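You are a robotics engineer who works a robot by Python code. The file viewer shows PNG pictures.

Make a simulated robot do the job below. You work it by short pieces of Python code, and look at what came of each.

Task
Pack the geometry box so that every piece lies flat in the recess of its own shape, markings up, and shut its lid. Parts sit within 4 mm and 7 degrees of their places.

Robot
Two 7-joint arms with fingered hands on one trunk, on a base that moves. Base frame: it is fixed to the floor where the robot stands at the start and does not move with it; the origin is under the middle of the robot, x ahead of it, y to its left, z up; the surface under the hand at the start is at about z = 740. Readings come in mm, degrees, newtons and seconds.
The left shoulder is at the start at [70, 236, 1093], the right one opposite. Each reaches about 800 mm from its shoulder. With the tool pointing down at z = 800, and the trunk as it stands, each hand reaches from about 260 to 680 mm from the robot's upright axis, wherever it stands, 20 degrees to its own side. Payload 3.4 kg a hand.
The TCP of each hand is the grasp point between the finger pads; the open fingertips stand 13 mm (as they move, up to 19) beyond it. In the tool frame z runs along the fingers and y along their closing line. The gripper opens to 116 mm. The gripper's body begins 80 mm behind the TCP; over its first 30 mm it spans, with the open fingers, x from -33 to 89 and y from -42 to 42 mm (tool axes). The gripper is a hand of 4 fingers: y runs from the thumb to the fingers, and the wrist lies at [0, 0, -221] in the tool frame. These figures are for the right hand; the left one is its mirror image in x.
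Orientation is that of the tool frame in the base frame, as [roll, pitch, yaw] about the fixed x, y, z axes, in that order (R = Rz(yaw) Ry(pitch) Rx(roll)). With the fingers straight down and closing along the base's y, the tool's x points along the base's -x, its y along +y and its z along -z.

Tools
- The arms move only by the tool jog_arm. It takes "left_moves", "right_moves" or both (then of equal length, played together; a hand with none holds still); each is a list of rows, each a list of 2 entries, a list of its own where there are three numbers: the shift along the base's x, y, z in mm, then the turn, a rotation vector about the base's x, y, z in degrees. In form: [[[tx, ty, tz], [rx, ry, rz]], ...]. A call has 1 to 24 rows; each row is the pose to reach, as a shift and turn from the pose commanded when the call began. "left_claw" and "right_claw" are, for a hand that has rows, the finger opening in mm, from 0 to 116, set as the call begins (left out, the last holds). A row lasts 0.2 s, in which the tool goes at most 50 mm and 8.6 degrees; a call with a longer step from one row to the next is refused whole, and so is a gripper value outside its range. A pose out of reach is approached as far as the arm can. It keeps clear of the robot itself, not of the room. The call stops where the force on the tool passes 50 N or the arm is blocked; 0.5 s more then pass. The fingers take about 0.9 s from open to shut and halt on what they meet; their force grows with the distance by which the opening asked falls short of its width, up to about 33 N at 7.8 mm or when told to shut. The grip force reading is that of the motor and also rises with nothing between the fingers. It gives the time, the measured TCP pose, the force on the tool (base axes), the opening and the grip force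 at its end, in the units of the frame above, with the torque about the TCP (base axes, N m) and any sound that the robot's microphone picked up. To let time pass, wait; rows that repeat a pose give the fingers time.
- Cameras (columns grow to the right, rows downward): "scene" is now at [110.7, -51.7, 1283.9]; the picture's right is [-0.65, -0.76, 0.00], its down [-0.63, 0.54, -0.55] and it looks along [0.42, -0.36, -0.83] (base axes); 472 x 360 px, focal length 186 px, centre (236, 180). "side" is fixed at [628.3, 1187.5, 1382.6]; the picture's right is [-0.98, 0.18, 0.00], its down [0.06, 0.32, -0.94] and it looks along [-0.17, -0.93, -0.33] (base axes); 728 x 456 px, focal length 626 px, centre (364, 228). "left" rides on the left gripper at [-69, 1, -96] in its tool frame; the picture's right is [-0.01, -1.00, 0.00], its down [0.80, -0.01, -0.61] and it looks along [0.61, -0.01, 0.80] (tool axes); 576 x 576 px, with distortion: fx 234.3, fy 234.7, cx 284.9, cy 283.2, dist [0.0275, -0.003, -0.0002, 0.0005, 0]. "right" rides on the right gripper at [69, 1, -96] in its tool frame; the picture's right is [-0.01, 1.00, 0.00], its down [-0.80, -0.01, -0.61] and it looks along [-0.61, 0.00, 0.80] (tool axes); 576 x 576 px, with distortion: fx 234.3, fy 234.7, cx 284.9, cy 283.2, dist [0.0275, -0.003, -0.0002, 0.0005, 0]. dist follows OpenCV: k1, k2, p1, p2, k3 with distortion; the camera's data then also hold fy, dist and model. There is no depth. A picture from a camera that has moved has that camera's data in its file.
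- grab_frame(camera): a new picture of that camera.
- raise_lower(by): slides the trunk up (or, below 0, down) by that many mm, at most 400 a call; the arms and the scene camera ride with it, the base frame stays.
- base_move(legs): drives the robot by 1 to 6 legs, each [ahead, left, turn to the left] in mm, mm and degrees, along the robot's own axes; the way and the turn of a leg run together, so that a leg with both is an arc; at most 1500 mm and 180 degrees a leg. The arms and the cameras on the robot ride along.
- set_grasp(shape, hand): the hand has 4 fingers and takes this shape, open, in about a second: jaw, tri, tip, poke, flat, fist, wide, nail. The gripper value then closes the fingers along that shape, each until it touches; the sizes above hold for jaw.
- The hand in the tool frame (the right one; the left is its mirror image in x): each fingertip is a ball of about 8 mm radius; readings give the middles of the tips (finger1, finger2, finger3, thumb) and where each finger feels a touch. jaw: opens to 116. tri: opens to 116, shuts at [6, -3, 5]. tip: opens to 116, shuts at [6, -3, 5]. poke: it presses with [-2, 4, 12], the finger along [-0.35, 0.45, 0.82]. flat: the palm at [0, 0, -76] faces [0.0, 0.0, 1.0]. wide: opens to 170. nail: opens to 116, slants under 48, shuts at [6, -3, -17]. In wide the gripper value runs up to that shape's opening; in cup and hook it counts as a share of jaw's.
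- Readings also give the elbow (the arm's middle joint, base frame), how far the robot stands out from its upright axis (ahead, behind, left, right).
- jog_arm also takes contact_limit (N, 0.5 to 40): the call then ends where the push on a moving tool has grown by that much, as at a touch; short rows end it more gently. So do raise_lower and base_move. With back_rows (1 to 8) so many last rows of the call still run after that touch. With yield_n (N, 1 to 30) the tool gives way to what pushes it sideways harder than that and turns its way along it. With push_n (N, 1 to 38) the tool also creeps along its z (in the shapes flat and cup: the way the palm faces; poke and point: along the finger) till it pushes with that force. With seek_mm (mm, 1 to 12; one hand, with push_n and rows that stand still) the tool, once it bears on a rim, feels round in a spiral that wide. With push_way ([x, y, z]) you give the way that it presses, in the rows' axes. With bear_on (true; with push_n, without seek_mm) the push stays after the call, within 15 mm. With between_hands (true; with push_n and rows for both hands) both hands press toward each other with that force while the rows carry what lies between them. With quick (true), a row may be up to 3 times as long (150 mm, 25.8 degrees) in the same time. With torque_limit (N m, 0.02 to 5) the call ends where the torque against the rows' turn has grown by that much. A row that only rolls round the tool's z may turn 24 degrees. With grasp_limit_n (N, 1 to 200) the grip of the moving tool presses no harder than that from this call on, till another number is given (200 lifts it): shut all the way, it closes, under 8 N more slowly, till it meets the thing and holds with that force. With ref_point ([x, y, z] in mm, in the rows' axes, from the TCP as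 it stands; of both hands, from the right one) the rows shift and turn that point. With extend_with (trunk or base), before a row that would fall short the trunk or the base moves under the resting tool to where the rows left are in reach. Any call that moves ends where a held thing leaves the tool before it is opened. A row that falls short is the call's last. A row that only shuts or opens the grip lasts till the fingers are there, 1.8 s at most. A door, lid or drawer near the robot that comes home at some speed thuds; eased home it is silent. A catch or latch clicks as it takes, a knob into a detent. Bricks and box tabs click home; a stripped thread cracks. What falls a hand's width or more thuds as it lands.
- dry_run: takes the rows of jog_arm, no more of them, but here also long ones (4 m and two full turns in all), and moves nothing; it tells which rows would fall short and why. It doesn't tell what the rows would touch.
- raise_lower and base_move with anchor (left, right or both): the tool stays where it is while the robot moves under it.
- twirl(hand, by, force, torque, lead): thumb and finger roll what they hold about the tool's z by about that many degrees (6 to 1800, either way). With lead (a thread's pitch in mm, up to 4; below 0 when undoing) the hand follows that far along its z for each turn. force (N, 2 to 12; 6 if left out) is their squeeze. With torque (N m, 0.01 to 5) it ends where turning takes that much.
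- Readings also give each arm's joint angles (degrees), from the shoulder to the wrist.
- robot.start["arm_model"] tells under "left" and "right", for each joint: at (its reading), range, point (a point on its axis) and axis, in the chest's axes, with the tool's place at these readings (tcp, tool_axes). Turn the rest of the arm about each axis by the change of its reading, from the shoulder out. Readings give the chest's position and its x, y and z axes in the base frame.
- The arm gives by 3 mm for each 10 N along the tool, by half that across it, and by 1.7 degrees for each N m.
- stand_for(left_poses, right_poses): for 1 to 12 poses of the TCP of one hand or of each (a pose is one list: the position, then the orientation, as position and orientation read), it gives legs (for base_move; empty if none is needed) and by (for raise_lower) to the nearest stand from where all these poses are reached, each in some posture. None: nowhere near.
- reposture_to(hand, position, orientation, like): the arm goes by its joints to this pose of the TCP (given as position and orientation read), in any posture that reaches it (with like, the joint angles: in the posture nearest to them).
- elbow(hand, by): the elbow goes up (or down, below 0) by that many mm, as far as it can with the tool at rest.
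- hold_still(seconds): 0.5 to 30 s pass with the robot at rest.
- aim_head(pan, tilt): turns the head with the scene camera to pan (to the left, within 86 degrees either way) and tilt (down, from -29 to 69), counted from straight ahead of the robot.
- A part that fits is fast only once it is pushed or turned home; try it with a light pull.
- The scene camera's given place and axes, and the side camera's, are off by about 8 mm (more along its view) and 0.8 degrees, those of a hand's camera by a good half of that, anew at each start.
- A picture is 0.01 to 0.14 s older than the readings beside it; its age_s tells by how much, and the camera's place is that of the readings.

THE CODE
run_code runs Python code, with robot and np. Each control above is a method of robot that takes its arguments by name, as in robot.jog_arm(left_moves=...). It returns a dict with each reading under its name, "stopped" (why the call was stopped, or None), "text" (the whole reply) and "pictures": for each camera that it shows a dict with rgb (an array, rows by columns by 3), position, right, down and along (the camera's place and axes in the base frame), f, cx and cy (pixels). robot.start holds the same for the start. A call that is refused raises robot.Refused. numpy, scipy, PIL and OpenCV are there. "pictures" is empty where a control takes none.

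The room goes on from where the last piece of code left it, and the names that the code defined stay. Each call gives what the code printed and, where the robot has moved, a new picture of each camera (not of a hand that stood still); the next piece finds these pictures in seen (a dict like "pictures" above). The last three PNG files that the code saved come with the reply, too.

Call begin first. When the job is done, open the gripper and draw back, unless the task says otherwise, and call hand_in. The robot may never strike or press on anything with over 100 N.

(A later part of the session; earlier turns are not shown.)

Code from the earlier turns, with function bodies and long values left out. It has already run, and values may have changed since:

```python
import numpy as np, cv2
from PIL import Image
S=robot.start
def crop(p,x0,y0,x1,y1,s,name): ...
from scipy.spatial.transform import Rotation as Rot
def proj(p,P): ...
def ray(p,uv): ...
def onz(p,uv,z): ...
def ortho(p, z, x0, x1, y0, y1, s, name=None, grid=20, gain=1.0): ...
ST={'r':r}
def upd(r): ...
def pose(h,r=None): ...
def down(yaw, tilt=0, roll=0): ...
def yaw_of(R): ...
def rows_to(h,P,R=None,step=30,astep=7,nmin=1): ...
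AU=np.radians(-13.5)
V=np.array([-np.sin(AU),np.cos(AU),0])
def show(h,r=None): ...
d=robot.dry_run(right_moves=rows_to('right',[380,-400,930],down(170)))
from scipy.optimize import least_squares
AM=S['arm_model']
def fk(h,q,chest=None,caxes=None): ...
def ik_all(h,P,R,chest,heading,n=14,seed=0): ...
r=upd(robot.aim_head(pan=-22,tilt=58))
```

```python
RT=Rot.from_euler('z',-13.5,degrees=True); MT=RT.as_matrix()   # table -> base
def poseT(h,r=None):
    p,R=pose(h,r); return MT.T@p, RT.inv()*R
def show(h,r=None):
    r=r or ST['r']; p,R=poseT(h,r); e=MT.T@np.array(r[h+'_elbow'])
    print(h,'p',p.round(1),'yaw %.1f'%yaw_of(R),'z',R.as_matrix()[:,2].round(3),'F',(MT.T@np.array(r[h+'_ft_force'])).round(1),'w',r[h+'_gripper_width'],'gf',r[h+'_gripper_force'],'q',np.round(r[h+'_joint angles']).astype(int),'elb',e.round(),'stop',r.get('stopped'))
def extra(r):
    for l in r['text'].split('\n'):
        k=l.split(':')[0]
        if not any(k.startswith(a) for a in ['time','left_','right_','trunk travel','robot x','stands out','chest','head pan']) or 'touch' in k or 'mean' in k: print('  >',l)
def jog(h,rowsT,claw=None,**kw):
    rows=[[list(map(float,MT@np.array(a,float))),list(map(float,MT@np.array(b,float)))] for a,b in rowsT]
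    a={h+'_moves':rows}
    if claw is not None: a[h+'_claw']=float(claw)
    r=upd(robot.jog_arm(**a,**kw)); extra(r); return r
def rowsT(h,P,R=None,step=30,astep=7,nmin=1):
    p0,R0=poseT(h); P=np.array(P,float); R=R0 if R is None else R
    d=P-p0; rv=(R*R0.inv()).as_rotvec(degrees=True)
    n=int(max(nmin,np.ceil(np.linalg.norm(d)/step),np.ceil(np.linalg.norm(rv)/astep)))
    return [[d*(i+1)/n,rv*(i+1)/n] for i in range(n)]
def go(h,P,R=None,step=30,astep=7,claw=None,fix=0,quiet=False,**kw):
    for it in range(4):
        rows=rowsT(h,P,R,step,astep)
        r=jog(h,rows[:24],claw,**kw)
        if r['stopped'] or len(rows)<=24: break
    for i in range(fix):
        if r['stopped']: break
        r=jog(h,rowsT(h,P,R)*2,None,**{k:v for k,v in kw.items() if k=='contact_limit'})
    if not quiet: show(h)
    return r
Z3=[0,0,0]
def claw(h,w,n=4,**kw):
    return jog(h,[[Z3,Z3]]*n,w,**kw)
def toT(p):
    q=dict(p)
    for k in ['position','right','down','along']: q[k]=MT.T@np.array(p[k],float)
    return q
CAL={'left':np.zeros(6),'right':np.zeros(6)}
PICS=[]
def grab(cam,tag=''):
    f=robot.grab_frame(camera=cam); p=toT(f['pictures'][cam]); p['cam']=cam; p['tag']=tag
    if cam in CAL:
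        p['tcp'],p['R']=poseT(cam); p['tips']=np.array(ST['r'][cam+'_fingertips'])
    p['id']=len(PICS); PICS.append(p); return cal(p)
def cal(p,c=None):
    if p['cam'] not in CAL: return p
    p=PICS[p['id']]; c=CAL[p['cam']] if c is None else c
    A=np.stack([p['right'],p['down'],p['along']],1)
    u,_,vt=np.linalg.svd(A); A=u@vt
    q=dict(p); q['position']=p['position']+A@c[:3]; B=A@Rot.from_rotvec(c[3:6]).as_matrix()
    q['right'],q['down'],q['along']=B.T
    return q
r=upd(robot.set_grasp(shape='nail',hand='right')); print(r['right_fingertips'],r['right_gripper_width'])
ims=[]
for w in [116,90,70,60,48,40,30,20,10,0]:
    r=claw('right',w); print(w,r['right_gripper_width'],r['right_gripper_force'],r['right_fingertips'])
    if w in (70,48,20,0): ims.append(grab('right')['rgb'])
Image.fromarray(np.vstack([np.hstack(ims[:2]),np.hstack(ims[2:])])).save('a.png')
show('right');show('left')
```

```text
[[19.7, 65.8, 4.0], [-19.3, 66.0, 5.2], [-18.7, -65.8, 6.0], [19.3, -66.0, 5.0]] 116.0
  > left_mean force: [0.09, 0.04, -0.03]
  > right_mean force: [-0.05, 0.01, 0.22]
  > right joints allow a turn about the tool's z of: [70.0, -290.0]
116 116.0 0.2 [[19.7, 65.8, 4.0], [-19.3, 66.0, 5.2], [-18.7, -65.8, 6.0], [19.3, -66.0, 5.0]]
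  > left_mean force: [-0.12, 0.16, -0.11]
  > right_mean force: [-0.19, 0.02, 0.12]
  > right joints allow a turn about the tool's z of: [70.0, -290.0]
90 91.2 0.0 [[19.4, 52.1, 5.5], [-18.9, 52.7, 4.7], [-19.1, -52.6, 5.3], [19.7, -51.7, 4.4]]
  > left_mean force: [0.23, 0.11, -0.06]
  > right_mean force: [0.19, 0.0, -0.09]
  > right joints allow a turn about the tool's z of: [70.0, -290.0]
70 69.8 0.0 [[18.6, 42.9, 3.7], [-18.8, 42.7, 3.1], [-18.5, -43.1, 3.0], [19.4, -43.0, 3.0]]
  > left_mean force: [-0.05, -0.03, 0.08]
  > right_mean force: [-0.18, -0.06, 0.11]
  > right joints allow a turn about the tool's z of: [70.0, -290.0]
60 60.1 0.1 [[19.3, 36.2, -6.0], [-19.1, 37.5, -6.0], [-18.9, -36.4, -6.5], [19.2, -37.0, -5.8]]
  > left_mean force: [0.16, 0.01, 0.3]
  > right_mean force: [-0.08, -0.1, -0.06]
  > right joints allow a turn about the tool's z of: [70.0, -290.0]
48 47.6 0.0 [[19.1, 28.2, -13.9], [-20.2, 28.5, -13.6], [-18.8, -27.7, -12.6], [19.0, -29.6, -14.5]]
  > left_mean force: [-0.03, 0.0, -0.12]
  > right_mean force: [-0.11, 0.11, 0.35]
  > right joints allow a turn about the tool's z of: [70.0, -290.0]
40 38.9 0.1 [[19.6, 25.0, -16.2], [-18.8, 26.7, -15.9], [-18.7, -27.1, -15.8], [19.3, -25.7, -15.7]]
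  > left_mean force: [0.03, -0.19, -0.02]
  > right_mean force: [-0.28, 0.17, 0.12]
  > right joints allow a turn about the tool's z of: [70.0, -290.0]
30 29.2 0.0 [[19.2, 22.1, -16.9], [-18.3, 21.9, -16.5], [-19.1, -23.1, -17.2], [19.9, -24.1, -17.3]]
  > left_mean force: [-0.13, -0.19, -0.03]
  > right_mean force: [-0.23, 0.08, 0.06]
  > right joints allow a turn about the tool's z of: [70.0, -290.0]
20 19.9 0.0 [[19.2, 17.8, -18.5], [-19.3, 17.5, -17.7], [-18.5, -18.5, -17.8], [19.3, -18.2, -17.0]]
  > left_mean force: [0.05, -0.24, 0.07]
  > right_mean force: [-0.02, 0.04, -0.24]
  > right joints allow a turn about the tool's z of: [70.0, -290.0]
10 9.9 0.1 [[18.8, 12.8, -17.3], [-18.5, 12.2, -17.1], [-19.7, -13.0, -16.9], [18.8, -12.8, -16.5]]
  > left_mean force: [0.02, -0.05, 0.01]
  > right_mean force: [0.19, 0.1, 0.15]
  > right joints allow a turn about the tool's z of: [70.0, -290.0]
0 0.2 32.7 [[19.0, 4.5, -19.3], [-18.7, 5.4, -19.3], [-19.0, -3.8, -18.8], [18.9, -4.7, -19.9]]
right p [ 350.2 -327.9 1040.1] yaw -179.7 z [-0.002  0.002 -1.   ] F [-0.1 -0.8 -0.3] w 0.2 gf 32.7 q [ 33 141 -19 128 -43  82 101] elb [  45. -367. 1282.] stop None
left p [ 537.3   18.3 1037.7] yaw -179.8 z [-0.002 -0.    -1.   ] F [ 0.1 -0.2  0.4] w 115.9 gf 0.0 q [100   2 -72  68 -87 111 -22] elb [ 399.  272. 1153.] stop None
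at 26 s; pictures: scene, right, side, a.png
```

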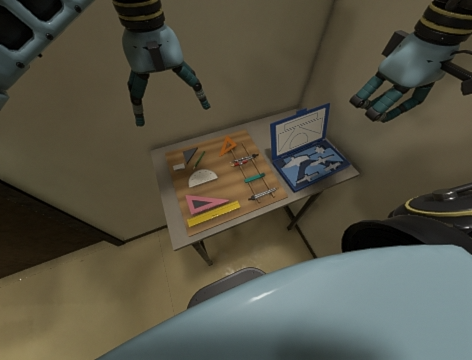

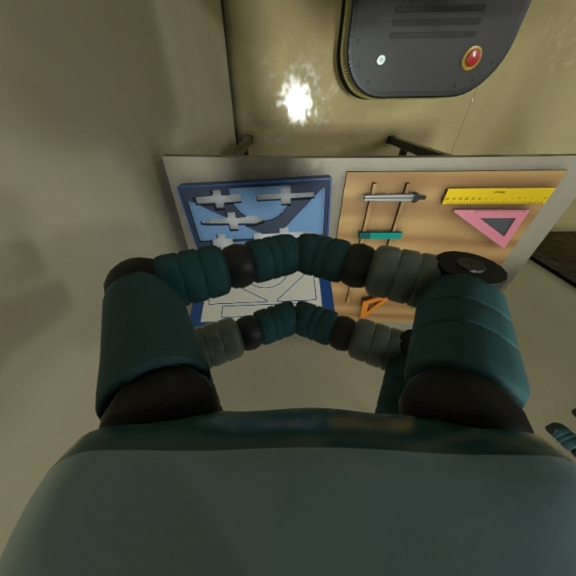

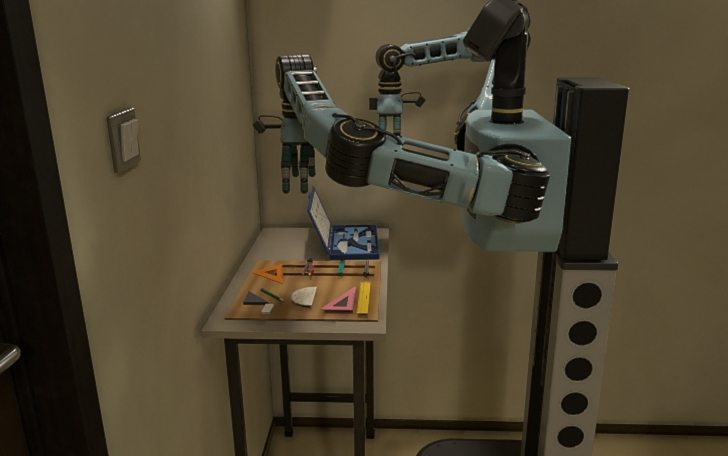

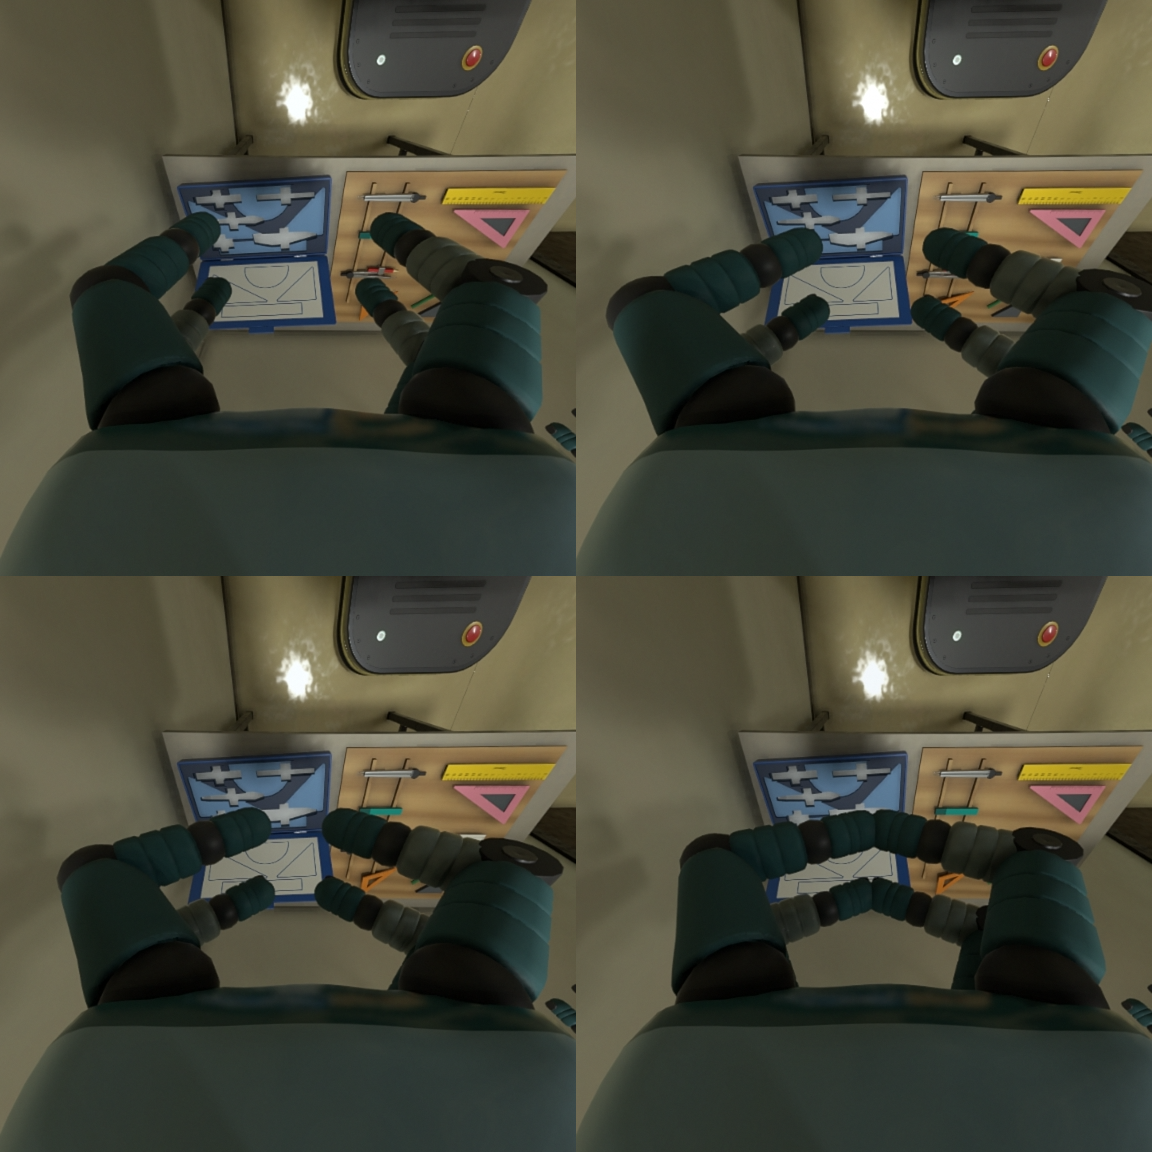

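```python
def extra(r):
    for l in r['text'].split('\n'):
        k=l.split(':')[0]
        if 'mean' in k or 'joints allow' in k: continue
        if not any(k.startswith(a) for a in ['time','left_','right_','trunk travel','robot x','stands out','chest','head pan']) or 'touch' in k: print('  >',l)
ims=[]
for sh in ['tip','tri','jaw']:
    r=upd(robot.set_grasp(shape=sh,hand='right'))
    for w in [70,40,20,8]:
        r=claw('right',w); print(sh,w,r['right_gripper_width'],r['right_gripper_force'],r['right_fingertips'])
        if w in (40,8): ims.append(grab('right')['rgb'][130:450,50:550])
Image.fromarray(np.vstack([np.hstack(ims[i:i+2]) for i in (0,2,4)])).save('a.png')
crop(grab('scene'),300,0,472,160,5,'b.png')
```

```text
tip 70 70.5 0.0 [[18.6, 42.8, 5.4], [-18.9, 42.1, 5.8], [-18.3, -42.1, 5.5], [18.5, -42.9, 4.8]]
tip 40 39.3 0.0 [[19.1, 27.9, 5.0], [-18.6, 26.6, 4.1], [-19.4, -26.5, 5.8], [19.1, -28.0, 4.6]]
tip 20 19.5 0.2 [[19.0, 18.0, 4.8], [-19.2, 17.7, 4.0], [-19.3, -18.5, 4.5], [18.4, -17.6, 5.0]]
tip 8 8.0 0.1 [[18.9, 10.7, 5.1], [-18.1, 11.8, 5.1], [-17.9, -11.9, 5.5], [19.0, -11.9, 4.4]]
tri 70 70.4 0.0 [[18.5, 42.0, 5.3], [-19.6, 42.7, 5.5], [-19.3, -43.7, 5.0], [19.7, -42.7, 4.6]]
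tri 40 39.8 0.0 [[18.7, 27.7, 4.3], [-19.7, 27.4, 4.6], [-19.7, -28.4, 4.2], [19.1, -28.4, 5.1]]
tri 20 20.3 0.1 [[18.7, 18.0, 4.6], [-19.6, 17.5, 5.4], [-19.6, -18.0, 6.5], [18.2, -18.5, 5.3]]
tri 8 8.1 0.1 [[19.2, 12.3, 4.0], [-18.8, 11.1, 4.4], [-18.9, -11.9, 4.3], [19.3, -12.8, 3.9]]
jaw 70 69.3 0.0 [[18.2, 42.8, 5.3], [-19.6, 44.0, 3.4], [-19.2, -43.3, 4.8], [19.3, -43.8, 5.2]]
jaw 40 40.3 0.1 [[17.9, 28.0, 5.3], [-18.4, 27.4, 4.7], [-19.0, -27.0, 4.2], [19.1, -28.1, 5.3]]
jaw 20 19.8 0.0 [[19.4, 18.5, 4.2], [-19.2, 18.0, 5.2], [-18.8, -18.1, 4.2], [19.3, -17.9, 5.2]]
jaw 8 7.7 0.0 [[19.7, 11.7, 4.9], [-18.3, 12.3, 4.7], [-19.4, -12.2, 5.9], [19.4, -12.4, 5.0]]
at 49 s; pictures: scene, right, side, a.png, b.png
```

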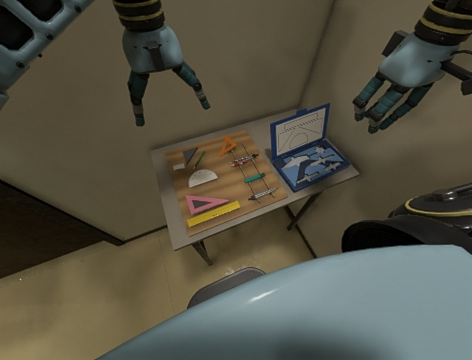

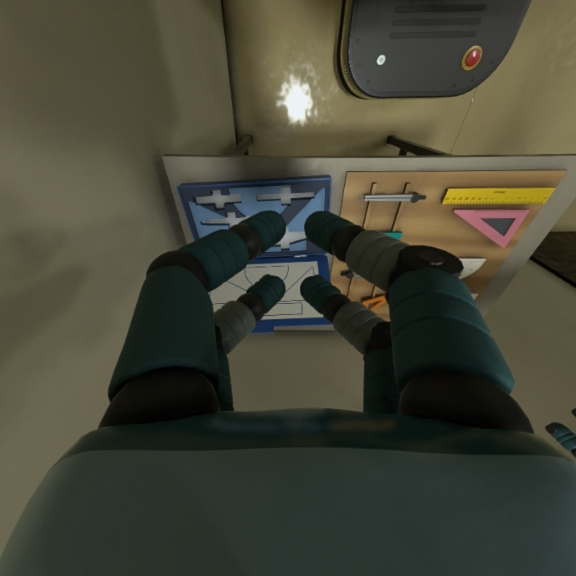

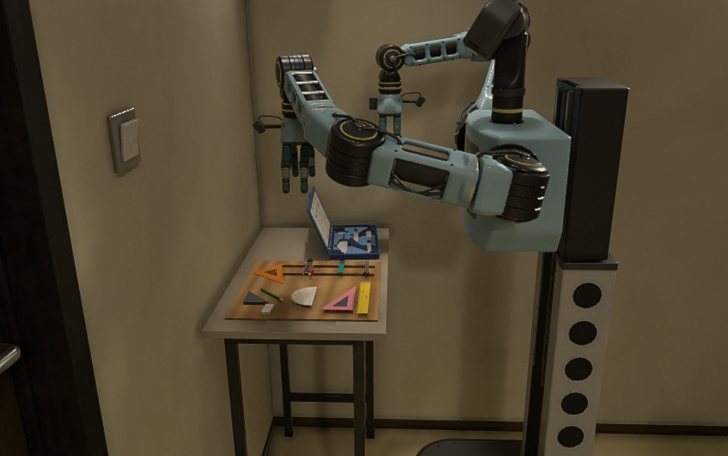

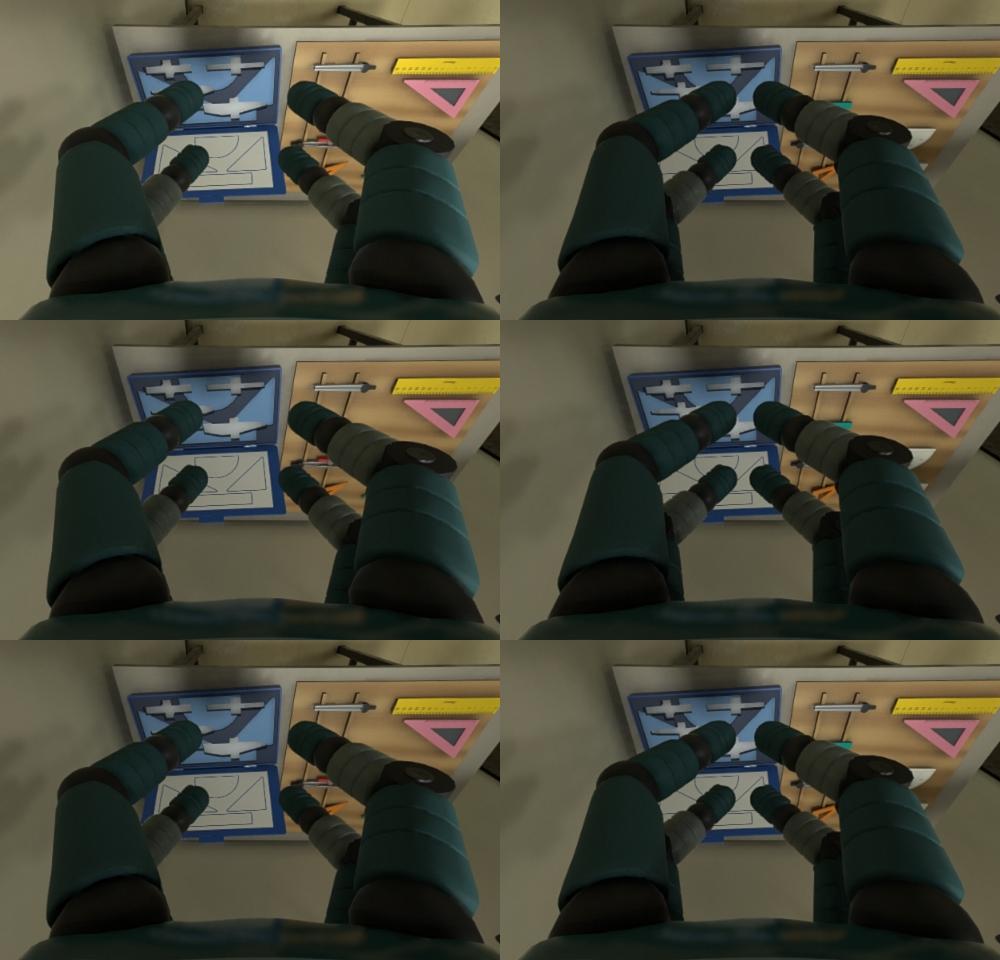

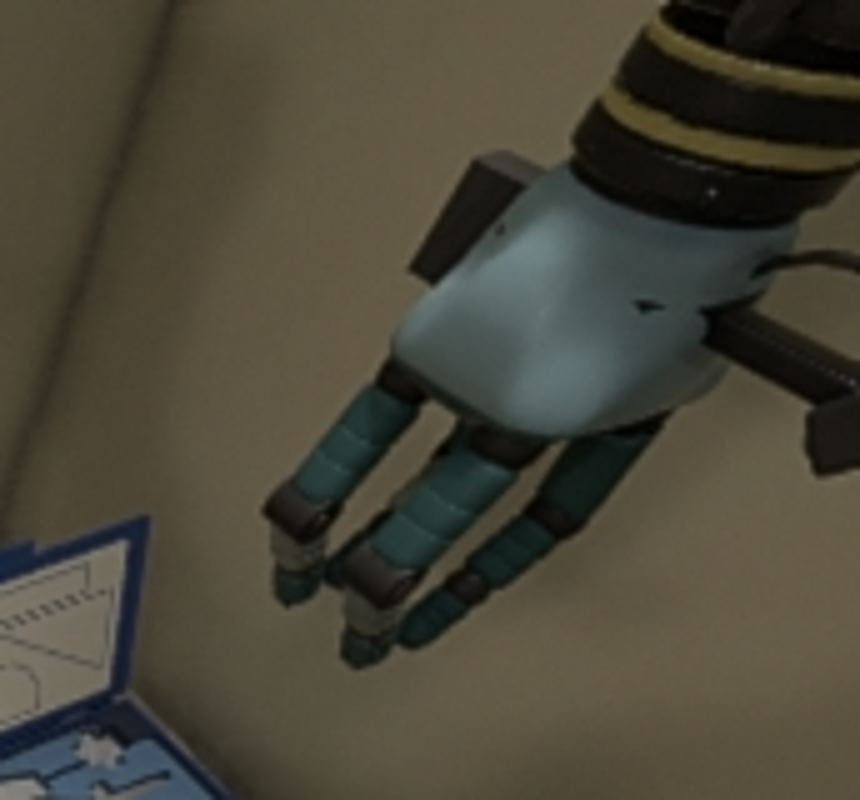

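```python
claw('right',116)
grab('right','s'); grab('left','s')
ids=[]
for P,yw in [((560,30,890),180),((550,-100,890),180),((450,-60,870),180),((500,-20,880),135),((520,-30,880),90),((500,0,890),150),((500,0,890),215),((500,-40,880),260)]:
    r=go('left',P,down(yw))
    if r['stopped']: break
    p=grab('left','s'); ids.append(p['id'])
print(ids)
Image.fromarray(np.vstack([np.hstack([PICS[i]['rgb'][:400] for i in ids[k:k+2]]) for k in (0,2)])).save('a.png')
Image.fromarray(np.vstack([np.hstack([PICS[i]['rgb'][:400] for i in ids[k:k+2]]) for k in (4,6)])).save('b.png')
```

```text
left p [560.   31.5 889.5] yaw -179.8 z [-0.002 -0.    -1.   ] F [-0.8  0.   0.5] w 115.9 gf 0.1 q [ 91   8 -88  74 -90  92 -24] elb [ 404.  297. 1102.] stop None
left p [548.9 -99.3 893.3] yaw 179.9 z [ 0.     0.003 -1.   ] F [ 0.3 -0.7  0.4] w 115.9 gf 0.1 q [ 92 -24 -88  37 -90  92 -30] elb [ 370.  149. 1103.] stop None
left p [449.8 -61.5 868.8] yaw 180.0 z [ 0.003  0.002 -1.   ] F [ 0.5 -0.4 -0.2] w 115.9 gf 0.1 q [ 90  -3 -91  84 -90  89  -3] elb [ 403.  243. 1092.] stop None
left p [500.  -19.6 880.2] yaw 135.1 z [-0.006 -0.001 -1.   ] F [0.6 0.5 0.1] w 115.9 gf 0.0 q [ 91   3 -90  81 -89  90 -57] elb [ 406.  271. 1095.] stop None
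left p [520.7 -30.4 878.9] yaw 90.2 z [-0.     0.002 -1.   ] F [0.9 0.2 1.1] w 115.9 gf 0.1 q [  91   -1  -90   73  -89   90 -106] elb [ 406.  253. 1098.] stop None
left p [5.013e+02 7.000e-01 8.918e+02] yaw 149.8 z [ 0.001  0.002 -1.   ] F [ 0.2 -1.2 -0.5] w 115.9 gf 0.1 q [ 92   7 -89  85 -88  91 -43] elb [ 404.  292. 1105.] stop None
left p [497.7  -1.1 887.9] yaw -145.3 z [-0.     0.006 -1.   ] F [ 0.1  0.  -0.5] w 115.9 gf 0.1 q [ 94   7 -91  85 -86  90  23] elb [ 405.  293. 1111.] stop None
left p [500.3 -38.3 880.2] yaw -99.9 z [ 0.006  0.003 -1.   ] F [ 0.7 -0.4 -0.4] w 115.9 gf 0.1 q [ 94  -1 -93  77 -86  88  68] elb [ 403.  251. 1111.] stop None
[13, 14, 15, 16, 17, 18, 19, 20]
at 67 s; pictures: scene, right, left, side, a.png, b.png
```

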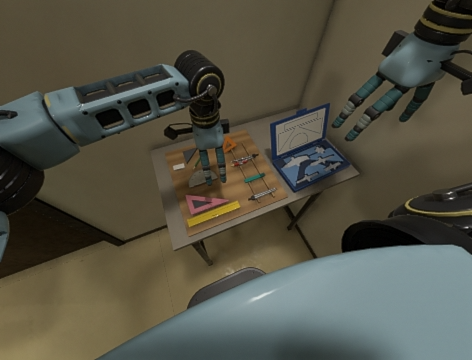

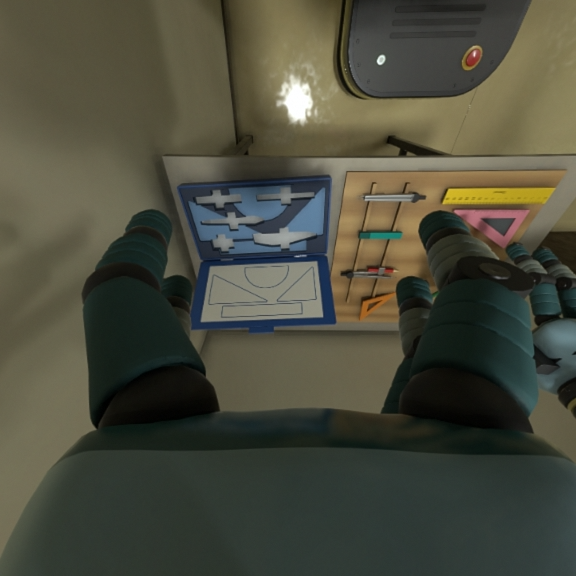

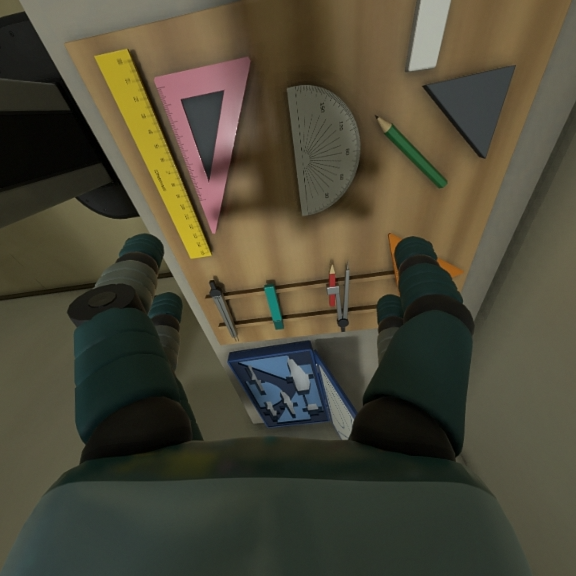

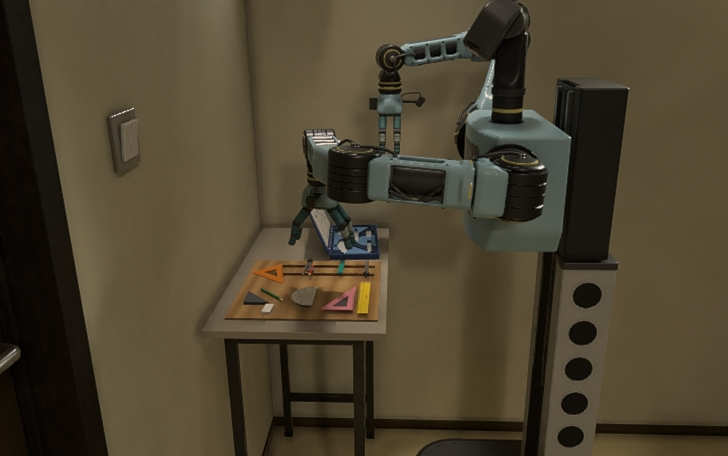

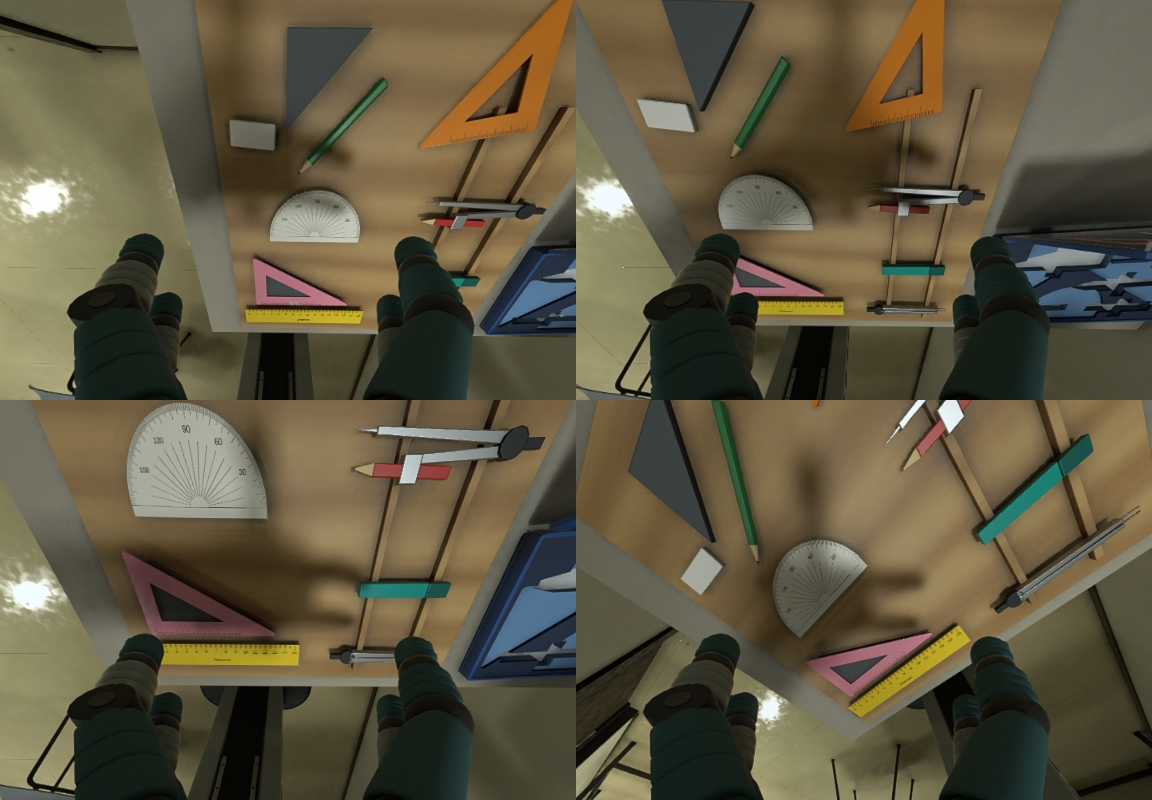

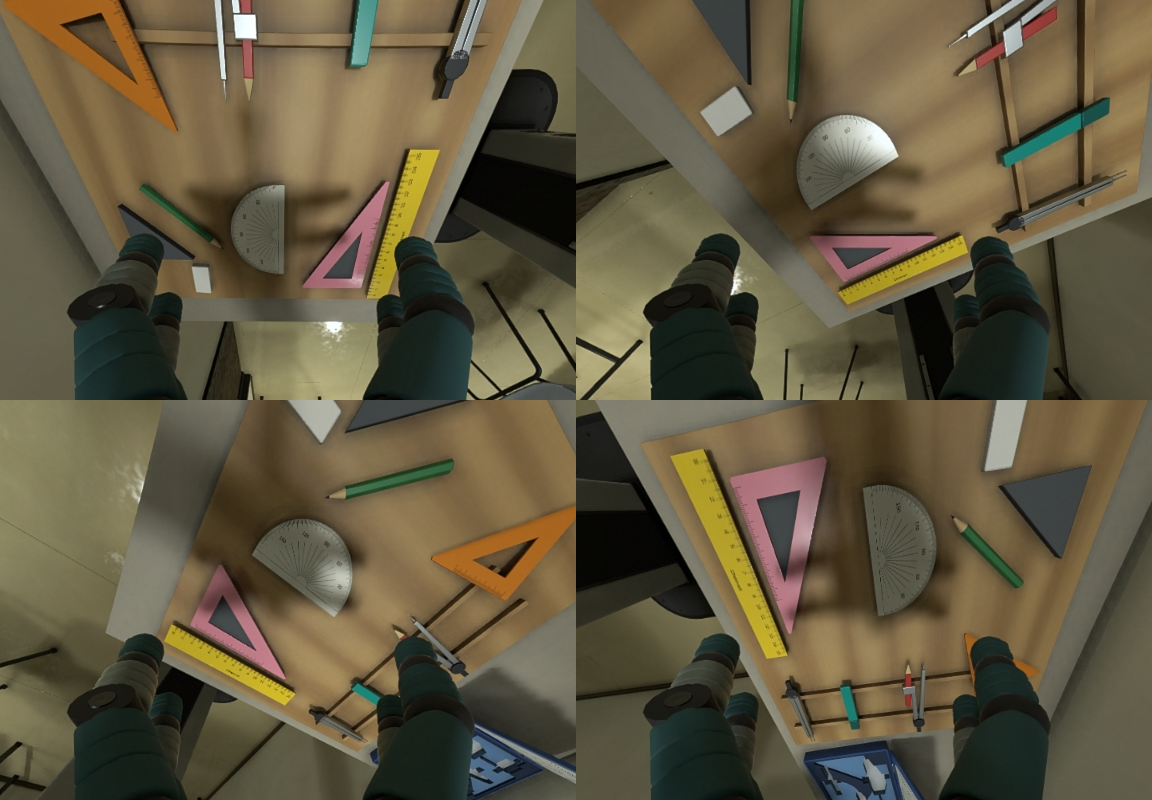

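```python
np.set_printoptions(suppress=True,linewidth=200)
go('left',(430,280,930),down(200))
ids=[]
for P,yw in [((400,-300,970),180),((400,-370,930),180),((390,-330,880),180),((380,-330,900),130),((380,-300,900),230)]:
    r=go('right',P,down(yw),step=20,claw=116)
    if r['stopped']: break
    p=grab('right','s'); ids.append(p['id'])
    if (MT.T@np.array(r['right_elbow']))[1]<-420: print('elbow near wall'); break
print(ids)
Image.fromarray(np.vstack([np.hstack([PICS[i]['rgb'][:400] for i in ids[k:k+2]]) for k in (1,3)])).save('a.png')
```

```text
left p [428.2 279.9 931.1] yaw -159.6 z [-0.005 -0.006 -1.   ] F [-0.1  1.2 -0.4] w 115.9 gf 0.1 q [ 96  68 -84 129 -81  97  -9] elb [ 256.  529. 1108.] stop None
right p [ 398.1 -299.6  969.4] yaw -179.7 z [-0.002 -0.    -1.   ] F [-0.1 -0.5  0.2] w 115.5 gf 0.0 q [ 15 128 -11 129 -56  74 115] elb [ 119. -402. 1262.] stop None
right p [ 401.8 -369.   928.5] yaw 179.8 z [-0.002  0.003 -1.   ] F [-0.3 -0.1  0.3] w 115.5 gf 0.0 q [ 18 126 -26 123 -62  70 104] elb [ 112. -419. 1244.] stop None
right p [ 390.2 -331.7  882. ] yaw 179.8 z [ 0.005 -0.005 -1.   ] F [-0.2 -0.  -0.8] w 115.5 gf 0.0 q [ 12 124 -26 131 -70  61 115] elb [ 130. -419. 1239.] stop None
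right p [ 379.  -330.9  899.9] yaw 130.1 z [ 0.001 -0.001 -1.   ] F [-0.4  0.8 -1.1] w 115.5 gf 0.0 q [ 12 134 -26 133 -60  57 159] elb [ 120. -394. 1273.] stop None
right p [ 381.3 -299.7  899.3] yaw -129.9 z [-0.006 -0.002 -1.   ] F [-1.2  0.7  0.2] w 115.5 gf 0.1 q [ 18 119 -22 136 -71  70  73] elb [ 121. -434. 1214.] stop None
elbow near wall
[21, 22, 23, 24, 25]
at 81 s; pictures: scene, right, left, side, a.png
```

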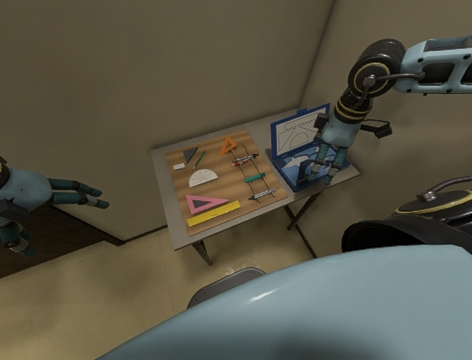

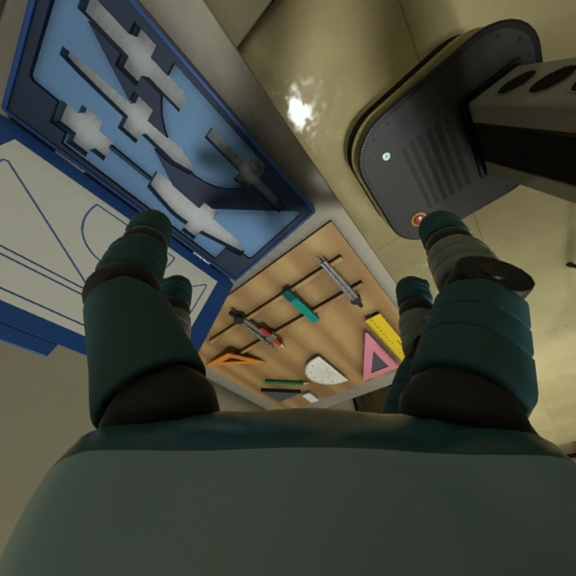

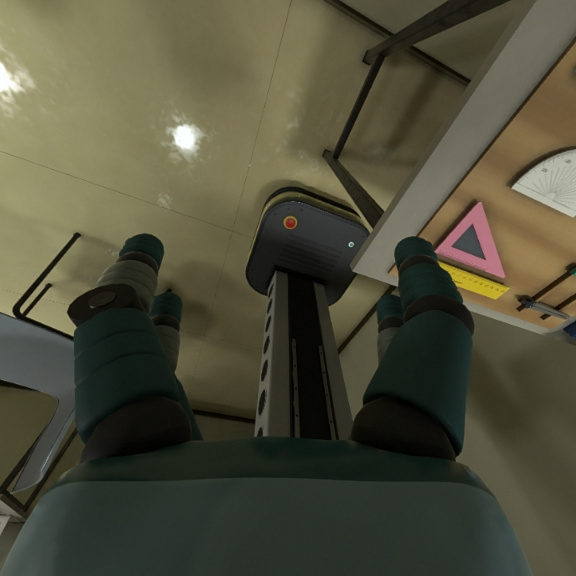

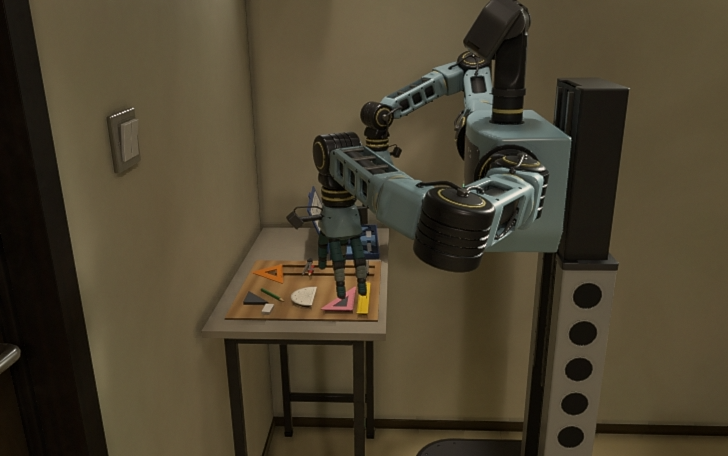

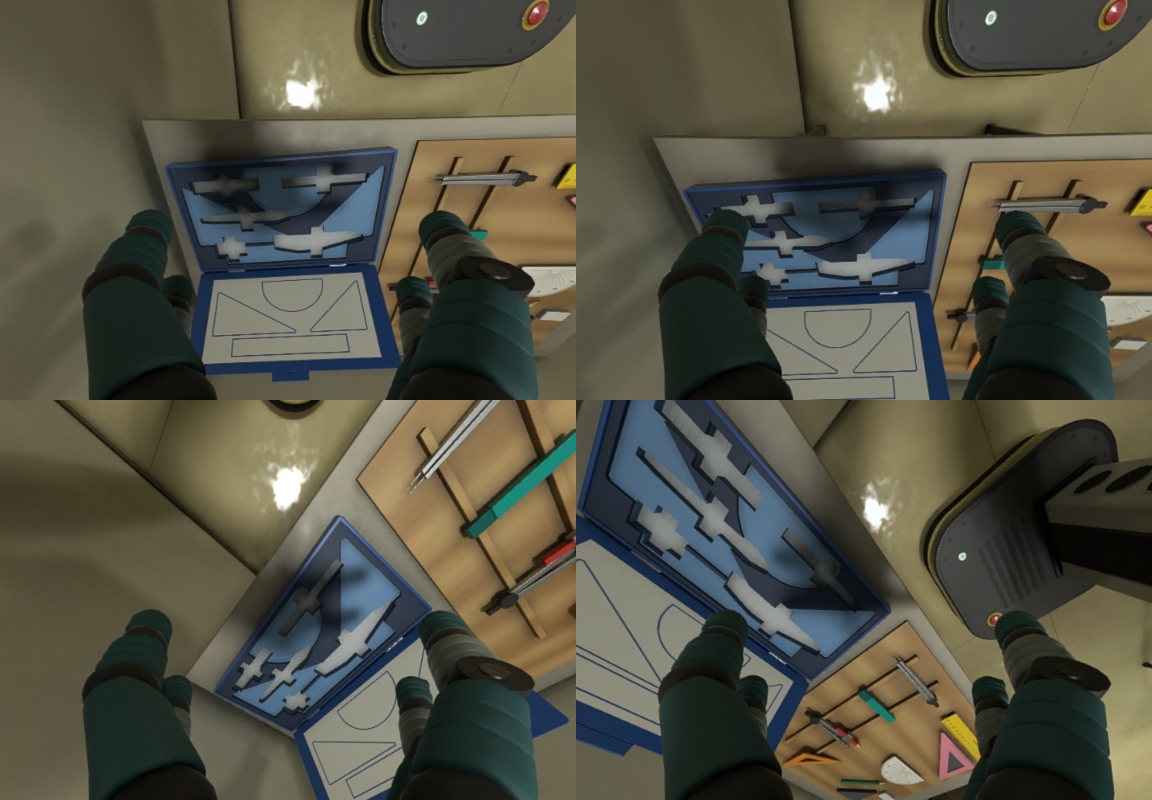

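```python
print(onz(cal(PICS[22]),[[230,5],[237,115],[241,115]],0))
print(onz(cal(PICS[23]),[[219,5],[226,130]],0))
print(onz(cal(PICS[24]),[[60,3],[252,172]],0))
print(onz(cal(PICS[22]),[[142,120]],740))
def chestT():
    r=ST['r']; return MT.T@np.array(r['chest position']), (MT.T@np.array(r['chest axes']).T).T
def ikT(h,P,R,q0,dz=0,w=0.02):
    c,C=chestT(); c=c+[0,0,dz]; lo,hi=np.array(AM[h]['range']).T
    def f(q):
        p,Rt,_=fk(h,q,c,C)
        return np.r_[p-P,Rot.from_matrix(Rt@R.as_matrix().T).as_rotvec()*200,w*(q-q0)]
    s=least_squares(f,np.clip(q0,lo+3,hi-3),bounds=(lo+2,hi-2),max_nfev=80)
    e=fk(h,s.x,c,C)[2][3]
    return s.x, e, np.linalg.norm(s.fun[:6])
key=[((480,-445,765),90),((400,-440,765),90),((395,-330,765),90),((465,-335,765),90),((603,57,750),90),((435,25,760),270),((393,-160,755),90),((545,-150,760),270),((610,-130,750),250),((400,-330,900),90)]
for name,q0 in [('frontA',[100,10,110,100,85,70,90]),('frontB',[100,10,110,100,-95,-70,-90])]:
    print(name)
    for P,yw in key:
        q,e,err=ikT('right',np.array(P,float),down(yw),np.array(q0,float)); print(P,yw,q.round(),e.round(),round(err,1))
```

```text
[[ 115.01649493 -521.79264523    0.        ]
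 [ 363.23498578 -537.29843092    0.        ]
 [ 363.33912541 -523.19539339    0.        ]]
[[ 122.06431965 -510.13507608    0.        ]
 [ 400.07475692 -539.99012822    0.        ]]
[[-267.11800473 -516.08262181    0.        ]
 [ 373.39400892 -526.20656943    0.        ]]
[[ 343.97521484 -510.90577301  740.        ]]
frontA
(480, -445, 765) 90 [ 96.  -7. 115.  91.  84.  66.  99.] [ 407. -175. 1109.] 0.0
(400, -440, 765) 90 [ 99.  -9. 117. 109.  89.  63.  83.] [ 406. -169. 1125.] 0.0
(395, -330, 765) 90 [116. -21. 136. 125.  88.  47.  87.] [ 377. -105. 1191.] 0.0
(465, -335, 765) 90 [111. -21. 133. 110.  80.  52. 103.] [ 385. -106. 1170.] 0.0
(603, 57, 750) 90 [ 84. -21. 145.  20.  54.  75. 170.] [ 390. -101. 1041.] 94.1
(435, 25, 760) 270 [ 99.  -9. 145. 142. 119. 100. 170.] [ 406. -160. 1112.] 330.3
(393, -160, 755) 90 [118. -21. 145. 125.  89.  60.  90.] [ 374. -101. 1195.] 93.2
(545, -150, 760) 270 [168.  71. 145. 130. 126.  -2. 170.] [ 173. -449. 1160.] 196.8
(610, -130, 750) 250 [100. -21. 145.  55.  49.  64.   3.] [ 394. -101. 1113.] 34.4
(400, -330, 900) 90 [146. -21. 136. 128.  51.  51. 110.] [ 296. -105. 1299.] 0.0
frontB
(480, -445, 765) 90 [ 96.  -7. 115.  91. -96. -66. -81.] [ 407. -175. 1109.] 0.0
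(400, -440, 765) 90 [ 99.  -9. 117. 109. -91. -63. -97.] [ 406. -169. 1125.] 0.0
(395, -330, 765) 90 [116. -21. 136. 125. -92. -47. -93.] [ 377. -105. 1191.] 0.0
(465, -335, 765) 90 [ 111.  -21.  133.  110. -100.  -52.  -77.] [ 385. -106. 1170.] 0.0
(603, 57, 750) 90 [  78.  -21.  145.    4. -140.  -81.   18.] [ 383. -102. 1015.] 48.9
(435, 25, 760) 270 [  80.  -21.  145.   23. -128.  -93.  170.] [ 386. -102. 1024.] 175.0
(393, -160, 755) 90 [118. -21. 145. 125. -91. -60. -90.] [ 374. -101. 1194.] 93.3
(545, -150, 760) 270 [ 107.  -21.  145.   75. -122.  -64.  145.] [ 389. -101. 1147.] 62.0
(610, -130, 750) 250 [  98.  -21.  145.   50. -135.  -66. -170.] [ 395. -101. 1105.] 36.4
(400, -330, 900) 90 [ 146.  -21.  136.  128. -129.  -51.  -70.] [ 296. -105. 1299.] 0.0
at 81 s; pictures: none, as the robot has not moved
```

```python
def ikT(h,P,R,q0,dc=(0,0,0),w=0.02):
    c,C=chestT(); c=c+np.array(dc); lo,hi=np.array(AM[h]['range']).T
    def f(q):
        p,Rt,_=fk(h,q,c,C)
        return np.r_[p-P,Rot.from_matrix(Rt@R.as_matrix().T).as_rotvec()*200,w*(q-q0)*np.array([1,1,1,1,1,1,.05])]
    s=least_squares(f,np.clip(q0,lo+3,hi-3),bounds=(lo+2,hi-2),max_nfev=80)
    e=fk(h,s.x,c,C)[2][3]
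    return s.x, e, np.linalg.norm(s.fun[:6])
for name,q0 in [('outflip',[30,80,-25,110,95,-75,0]),('outflip2',[80,30,80,110,-90,-90,0]),('out2',[80,30,80,110,90,90,0])]:
    print(name)
    for P,yw in key:
        q,e,err=ikT('right',np.array(P,float),down(yw),np.array(q0,float),(-10,70,0)); print(P,yw,q.round(),e.round(),round(err,1))
```

```text
outflip
(480, -445, 765) 90 [ 29.  75. -34.  73.  79. -82.  -8.] [ 187. -376. 1032.] 0.0
(400, -440, 765) 90 [ 19. 100. -48.  93.  99. -62.  -5.] [ 134. -388. 1126.] 0.0
(395, -330, 765) 90 [ 19. 101. -46. 114.  89. -62.  19.] [ 133. -388. 1131.] 0.0
(465, -335, 765) 90 [ 23.  81. -35.  99.  80. -80.  15.] [ 170. -382. 1046.] 0.0
(603, 57, 750) 90 [ 62.  11. -66.  62.  58. -92.  45.] [ 371. -141.  977.] 0.0
(435, 25, 760) 270 [  47.   35.  -66.  115.   58. -101. -110.] [ 308. -249.  940.] 0.0
(393, -160, 755) 90 [ 22.  74. -42. 130.  66. -85.  50.] [ 179. -373. 1015.] 0.0
(545, -150, 760) 270 [  47.   48.  -52.   93.   63.  -94. -145.] [ 282. -304.  971.] 0.0
(610, -130, 750) 250 [  56.   35.  -57.   71.   60.  -92. -132.] [ 330. -251.  974.] 0.0
(400, -330, 900) 90 [ 34. 109. -38. 117. 103. -80.  15.] [ 103. -380. 1167.] 0.0
outflip2
(480, -445, 765) 90 [ 76.   3.  93.  73. -77. -84. -77.] [ 386. -158. 1026.] 0.0
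(400, -440, 765) 90 [ 76.  -1.  97.  93. -76. -84. -93.] [ 389. -138. 1026.] 0.0
(395, -330, 765) 90 [ 90. -21. 110. 114. -82. -72. -94.] [ 388.  -41. 1084.] 0.0
(465, -335, 765) 90 [ 75. -21.  93.  99. -75. -84. -79.] [ 380.  -45. 1025.] 0.0
(603, 57, 750) 90 [ 76. -21.  78.   4. -82. -85.  18.] [ 381.  -42. 1034.] 36.6
(435, 25, 760) 270 [  89.  -21.  145.   43. -130.  -88.  170.] [ 384.  -31. 1067.] 156.9
(393, -160, 755) 90 [120. -21. 145. 125. -94. -50. -88.] [ 360.  -31. 1203.] 45.3
(545, -150, 760) 270 [ 112.  -21.  145.   87. -119.  -53.  136.] [ 374.  -31. 1169.] 21.3
(610, -130, 750) 250 [ 106.  -21.  145.   71. -126.  -53.  170.] [ 380.  -31. 1142.] 3.1
(400, -330, 900) 90 [ 118.  -21.  110.  117. -111.  -71.  -87.] [ 360.  -41. 1210.] 0.0
out2
(480, -445, 765) 90 [ 76.   3.  93.  73. 103.  84. 103.] [ 386. -158. 1027.] 0.0
(400, -440, 765) 90 [ 76.  -1.  97.  93. 104.  84.  87.] [ 389. -138. 1026.] 0.0
(395, -330, 765) 90 [ 90. -21. 110. 114.  98.  72.  86.] [ 388.  -41. 1084.] 0.0
(465, -335, 765) 90 [ 75. -21.  93.  99. 105.  84. 101.] [ 380.  -45. 1025.] 0.0
(603, 57, 750) 90 [ 90. -21. 145.  32.  51.  73. 170.] [ 384.  -31. 1068.] 66.2
(435, 25, 760) 270 [ 73. -21. 145.   4.  32. 102.  20.] [366. -32. 995.] 148.5
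(393, -160, 755) 90 [120. -21. 145. 125.  86.  50.  92.] [ 360.  -31. 1203.] 45.3
(545, -150, 760) 270 [112. -21. 145.  87.  61.  53. -44.] [ 374.  -31. 1169.] 21.3
(610, -130, 750) 250 [106. -21. 145.  70.  53.  53.  -9.] [ 380.  -31. 1141.] 2.2
(400, -330, 900) 90 [118. -21. 110. 117.  69.  71.  93.] [ 360.  -41. 1211.] 0.0
at 81 s; pictures: none, as the robot has not moved
```

```python
go('right',(400,-260,980),down(200),step=20)
r=upd(robot.base_move(legs=[[-5,65,0]])); extra(r); show('right'); print(r['robot x, y, heading'])
r=go('right',(430,-60,980),down(180),step=20)
q,e,err=ikT('right',np.array([430,-60,980.]),down(120),np.array([30,80,-25,110,95,-75,0.])); print(q,e,err)
def repost(h,P,R,like):
    r=upd(robot.reposture_to(hand=h,position=list(map(float,MT@np.array(P,float))),orientation=list(map(float,(RT*R).as_euler('xyz',degrees=True))),like=list(map(float,like)))); extra(r); show(h); return r
```

```text
right p [ 399.  -259.1  982.9] yaw -160.1 z [-0.  0. -1.] F [-0.9  0.6 -0.5] w 115.5 gf 0.0 q [ 10 125   3 131 -55  78 105] elb [ 137. -413. 1254.] stop None
right p [ 393.7 -193.4  980.4] yaw -160.0 z [ 0.001  0.002 -1.   ] F [-0.   0.1 -1.2] w 115.5 gf 0.0 q [ 10 125   2 131 -55  78 105] elb [ 133. -345. 1252.] stop None
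[79.1, 95.1, -13.0]
right p [430.4 -57.6 980. ] yaw 180.0 z [-0.002 -0.003 -1.   ] F [ 0.6 -0.2 -0.6] w 115.5 gf 0.0 q [-24 140  40 123 -49  71 144] elb [ 240. -286. 1285.] stop None
[  81.19178613   51.1381716   -59.09333171  123.00103729   98.78869974 -113.           42.5365284 ] [ 319.78722468 -316.36718109 1078.62960047] 0.02006319509366773
at 86 s; pictures: scene, right, left, side
```

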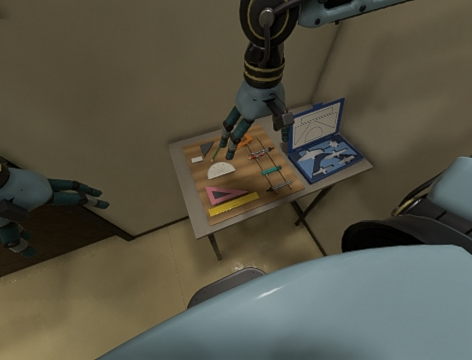

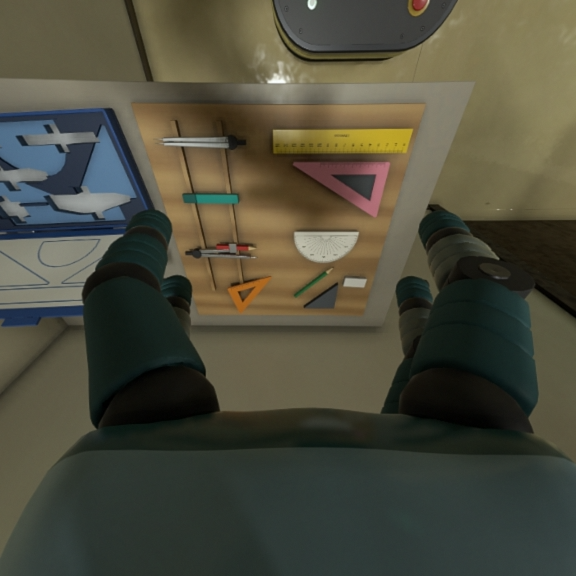

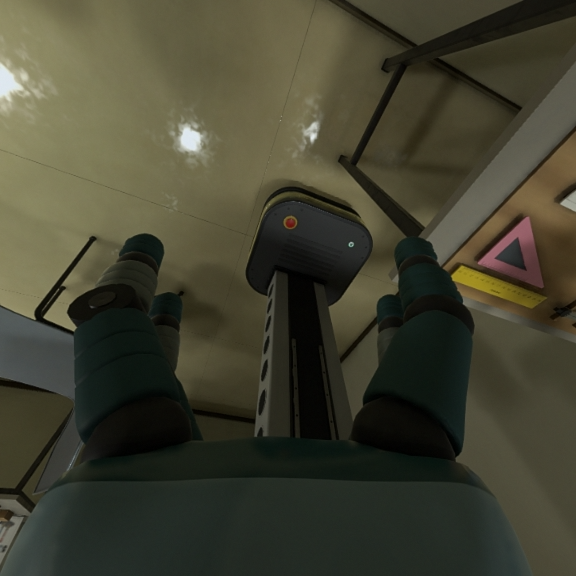

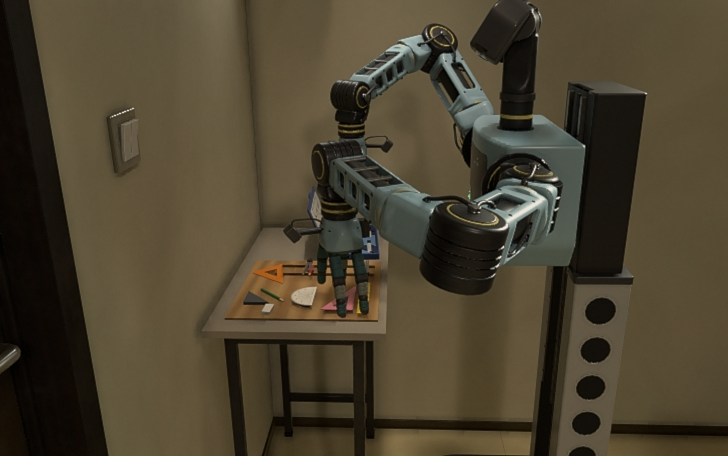

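```python
grab('right','s2')
q0=np.array(ST['r']['right_joint angles'])
q,e,err=ikT('right',np.array([440,-80,940.]),down(120),np.array([50,85,-30,120,100,-85,30.])); print(q,e,err)
c,C=chestT()
for t in np.linspace(0,1,11):
    p,Rt,pts=fk('right',q0+(q-q0)*t,c,C); print(p.round(),pts[3].round())
```

```text
[  68.34124254   53.54513745  -52.82320902  124.0805248    90.06710105 -113.           36.76957593] [ 303.60260843 -325.41465337 1042.64023475] 0.01090466479725171
[428. -57. 982.] [ 239. -282. 1286.]
[ 458.  -17. 1025.] [ 202. -316. 1271.]
[ 507.   -8. 1103.] [ 171. -345. 1246.]
[ 557.  -48. 1183.] [ 150. -367. 1211.]
[ 596. -126. 1227.] [ 141. -383. 1171.]
[ 624. -202. 1213.] [ 145. -392. 1131.]
[ 637. -240. 1149.] [ 162. -393. 1093.]
[ 629. -221. 1064.] [ 190. -386. 1063.]
[ 590. -164.  991.] [ 225. -373. 1044.]
[ 521. -106.  949.] [ 264. -352. 1037.]
[440. -80. 940.] [ 304. -325. 1043.]
at 86 s; pictures: none, as the robot has not moved
```

```python
claw('right',20)
try:
    r=repost('right',(420,-110,930),down(120),[50,80,-38,125,95,-92,30])
except robot.Refused as e: print('refused',e)
```

```text
right p [ 419.6 -110.6  929.6] yaw 120.1 z [ 0.  0. -1.] F [-1.  -0.5 -0.4] w 18.4 gf 0.1 q [  69   65  -56  130   93 -107   34] elb [ 267. -359. 1063.] stop None
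at 92 s; pictures: scene, right, side
```

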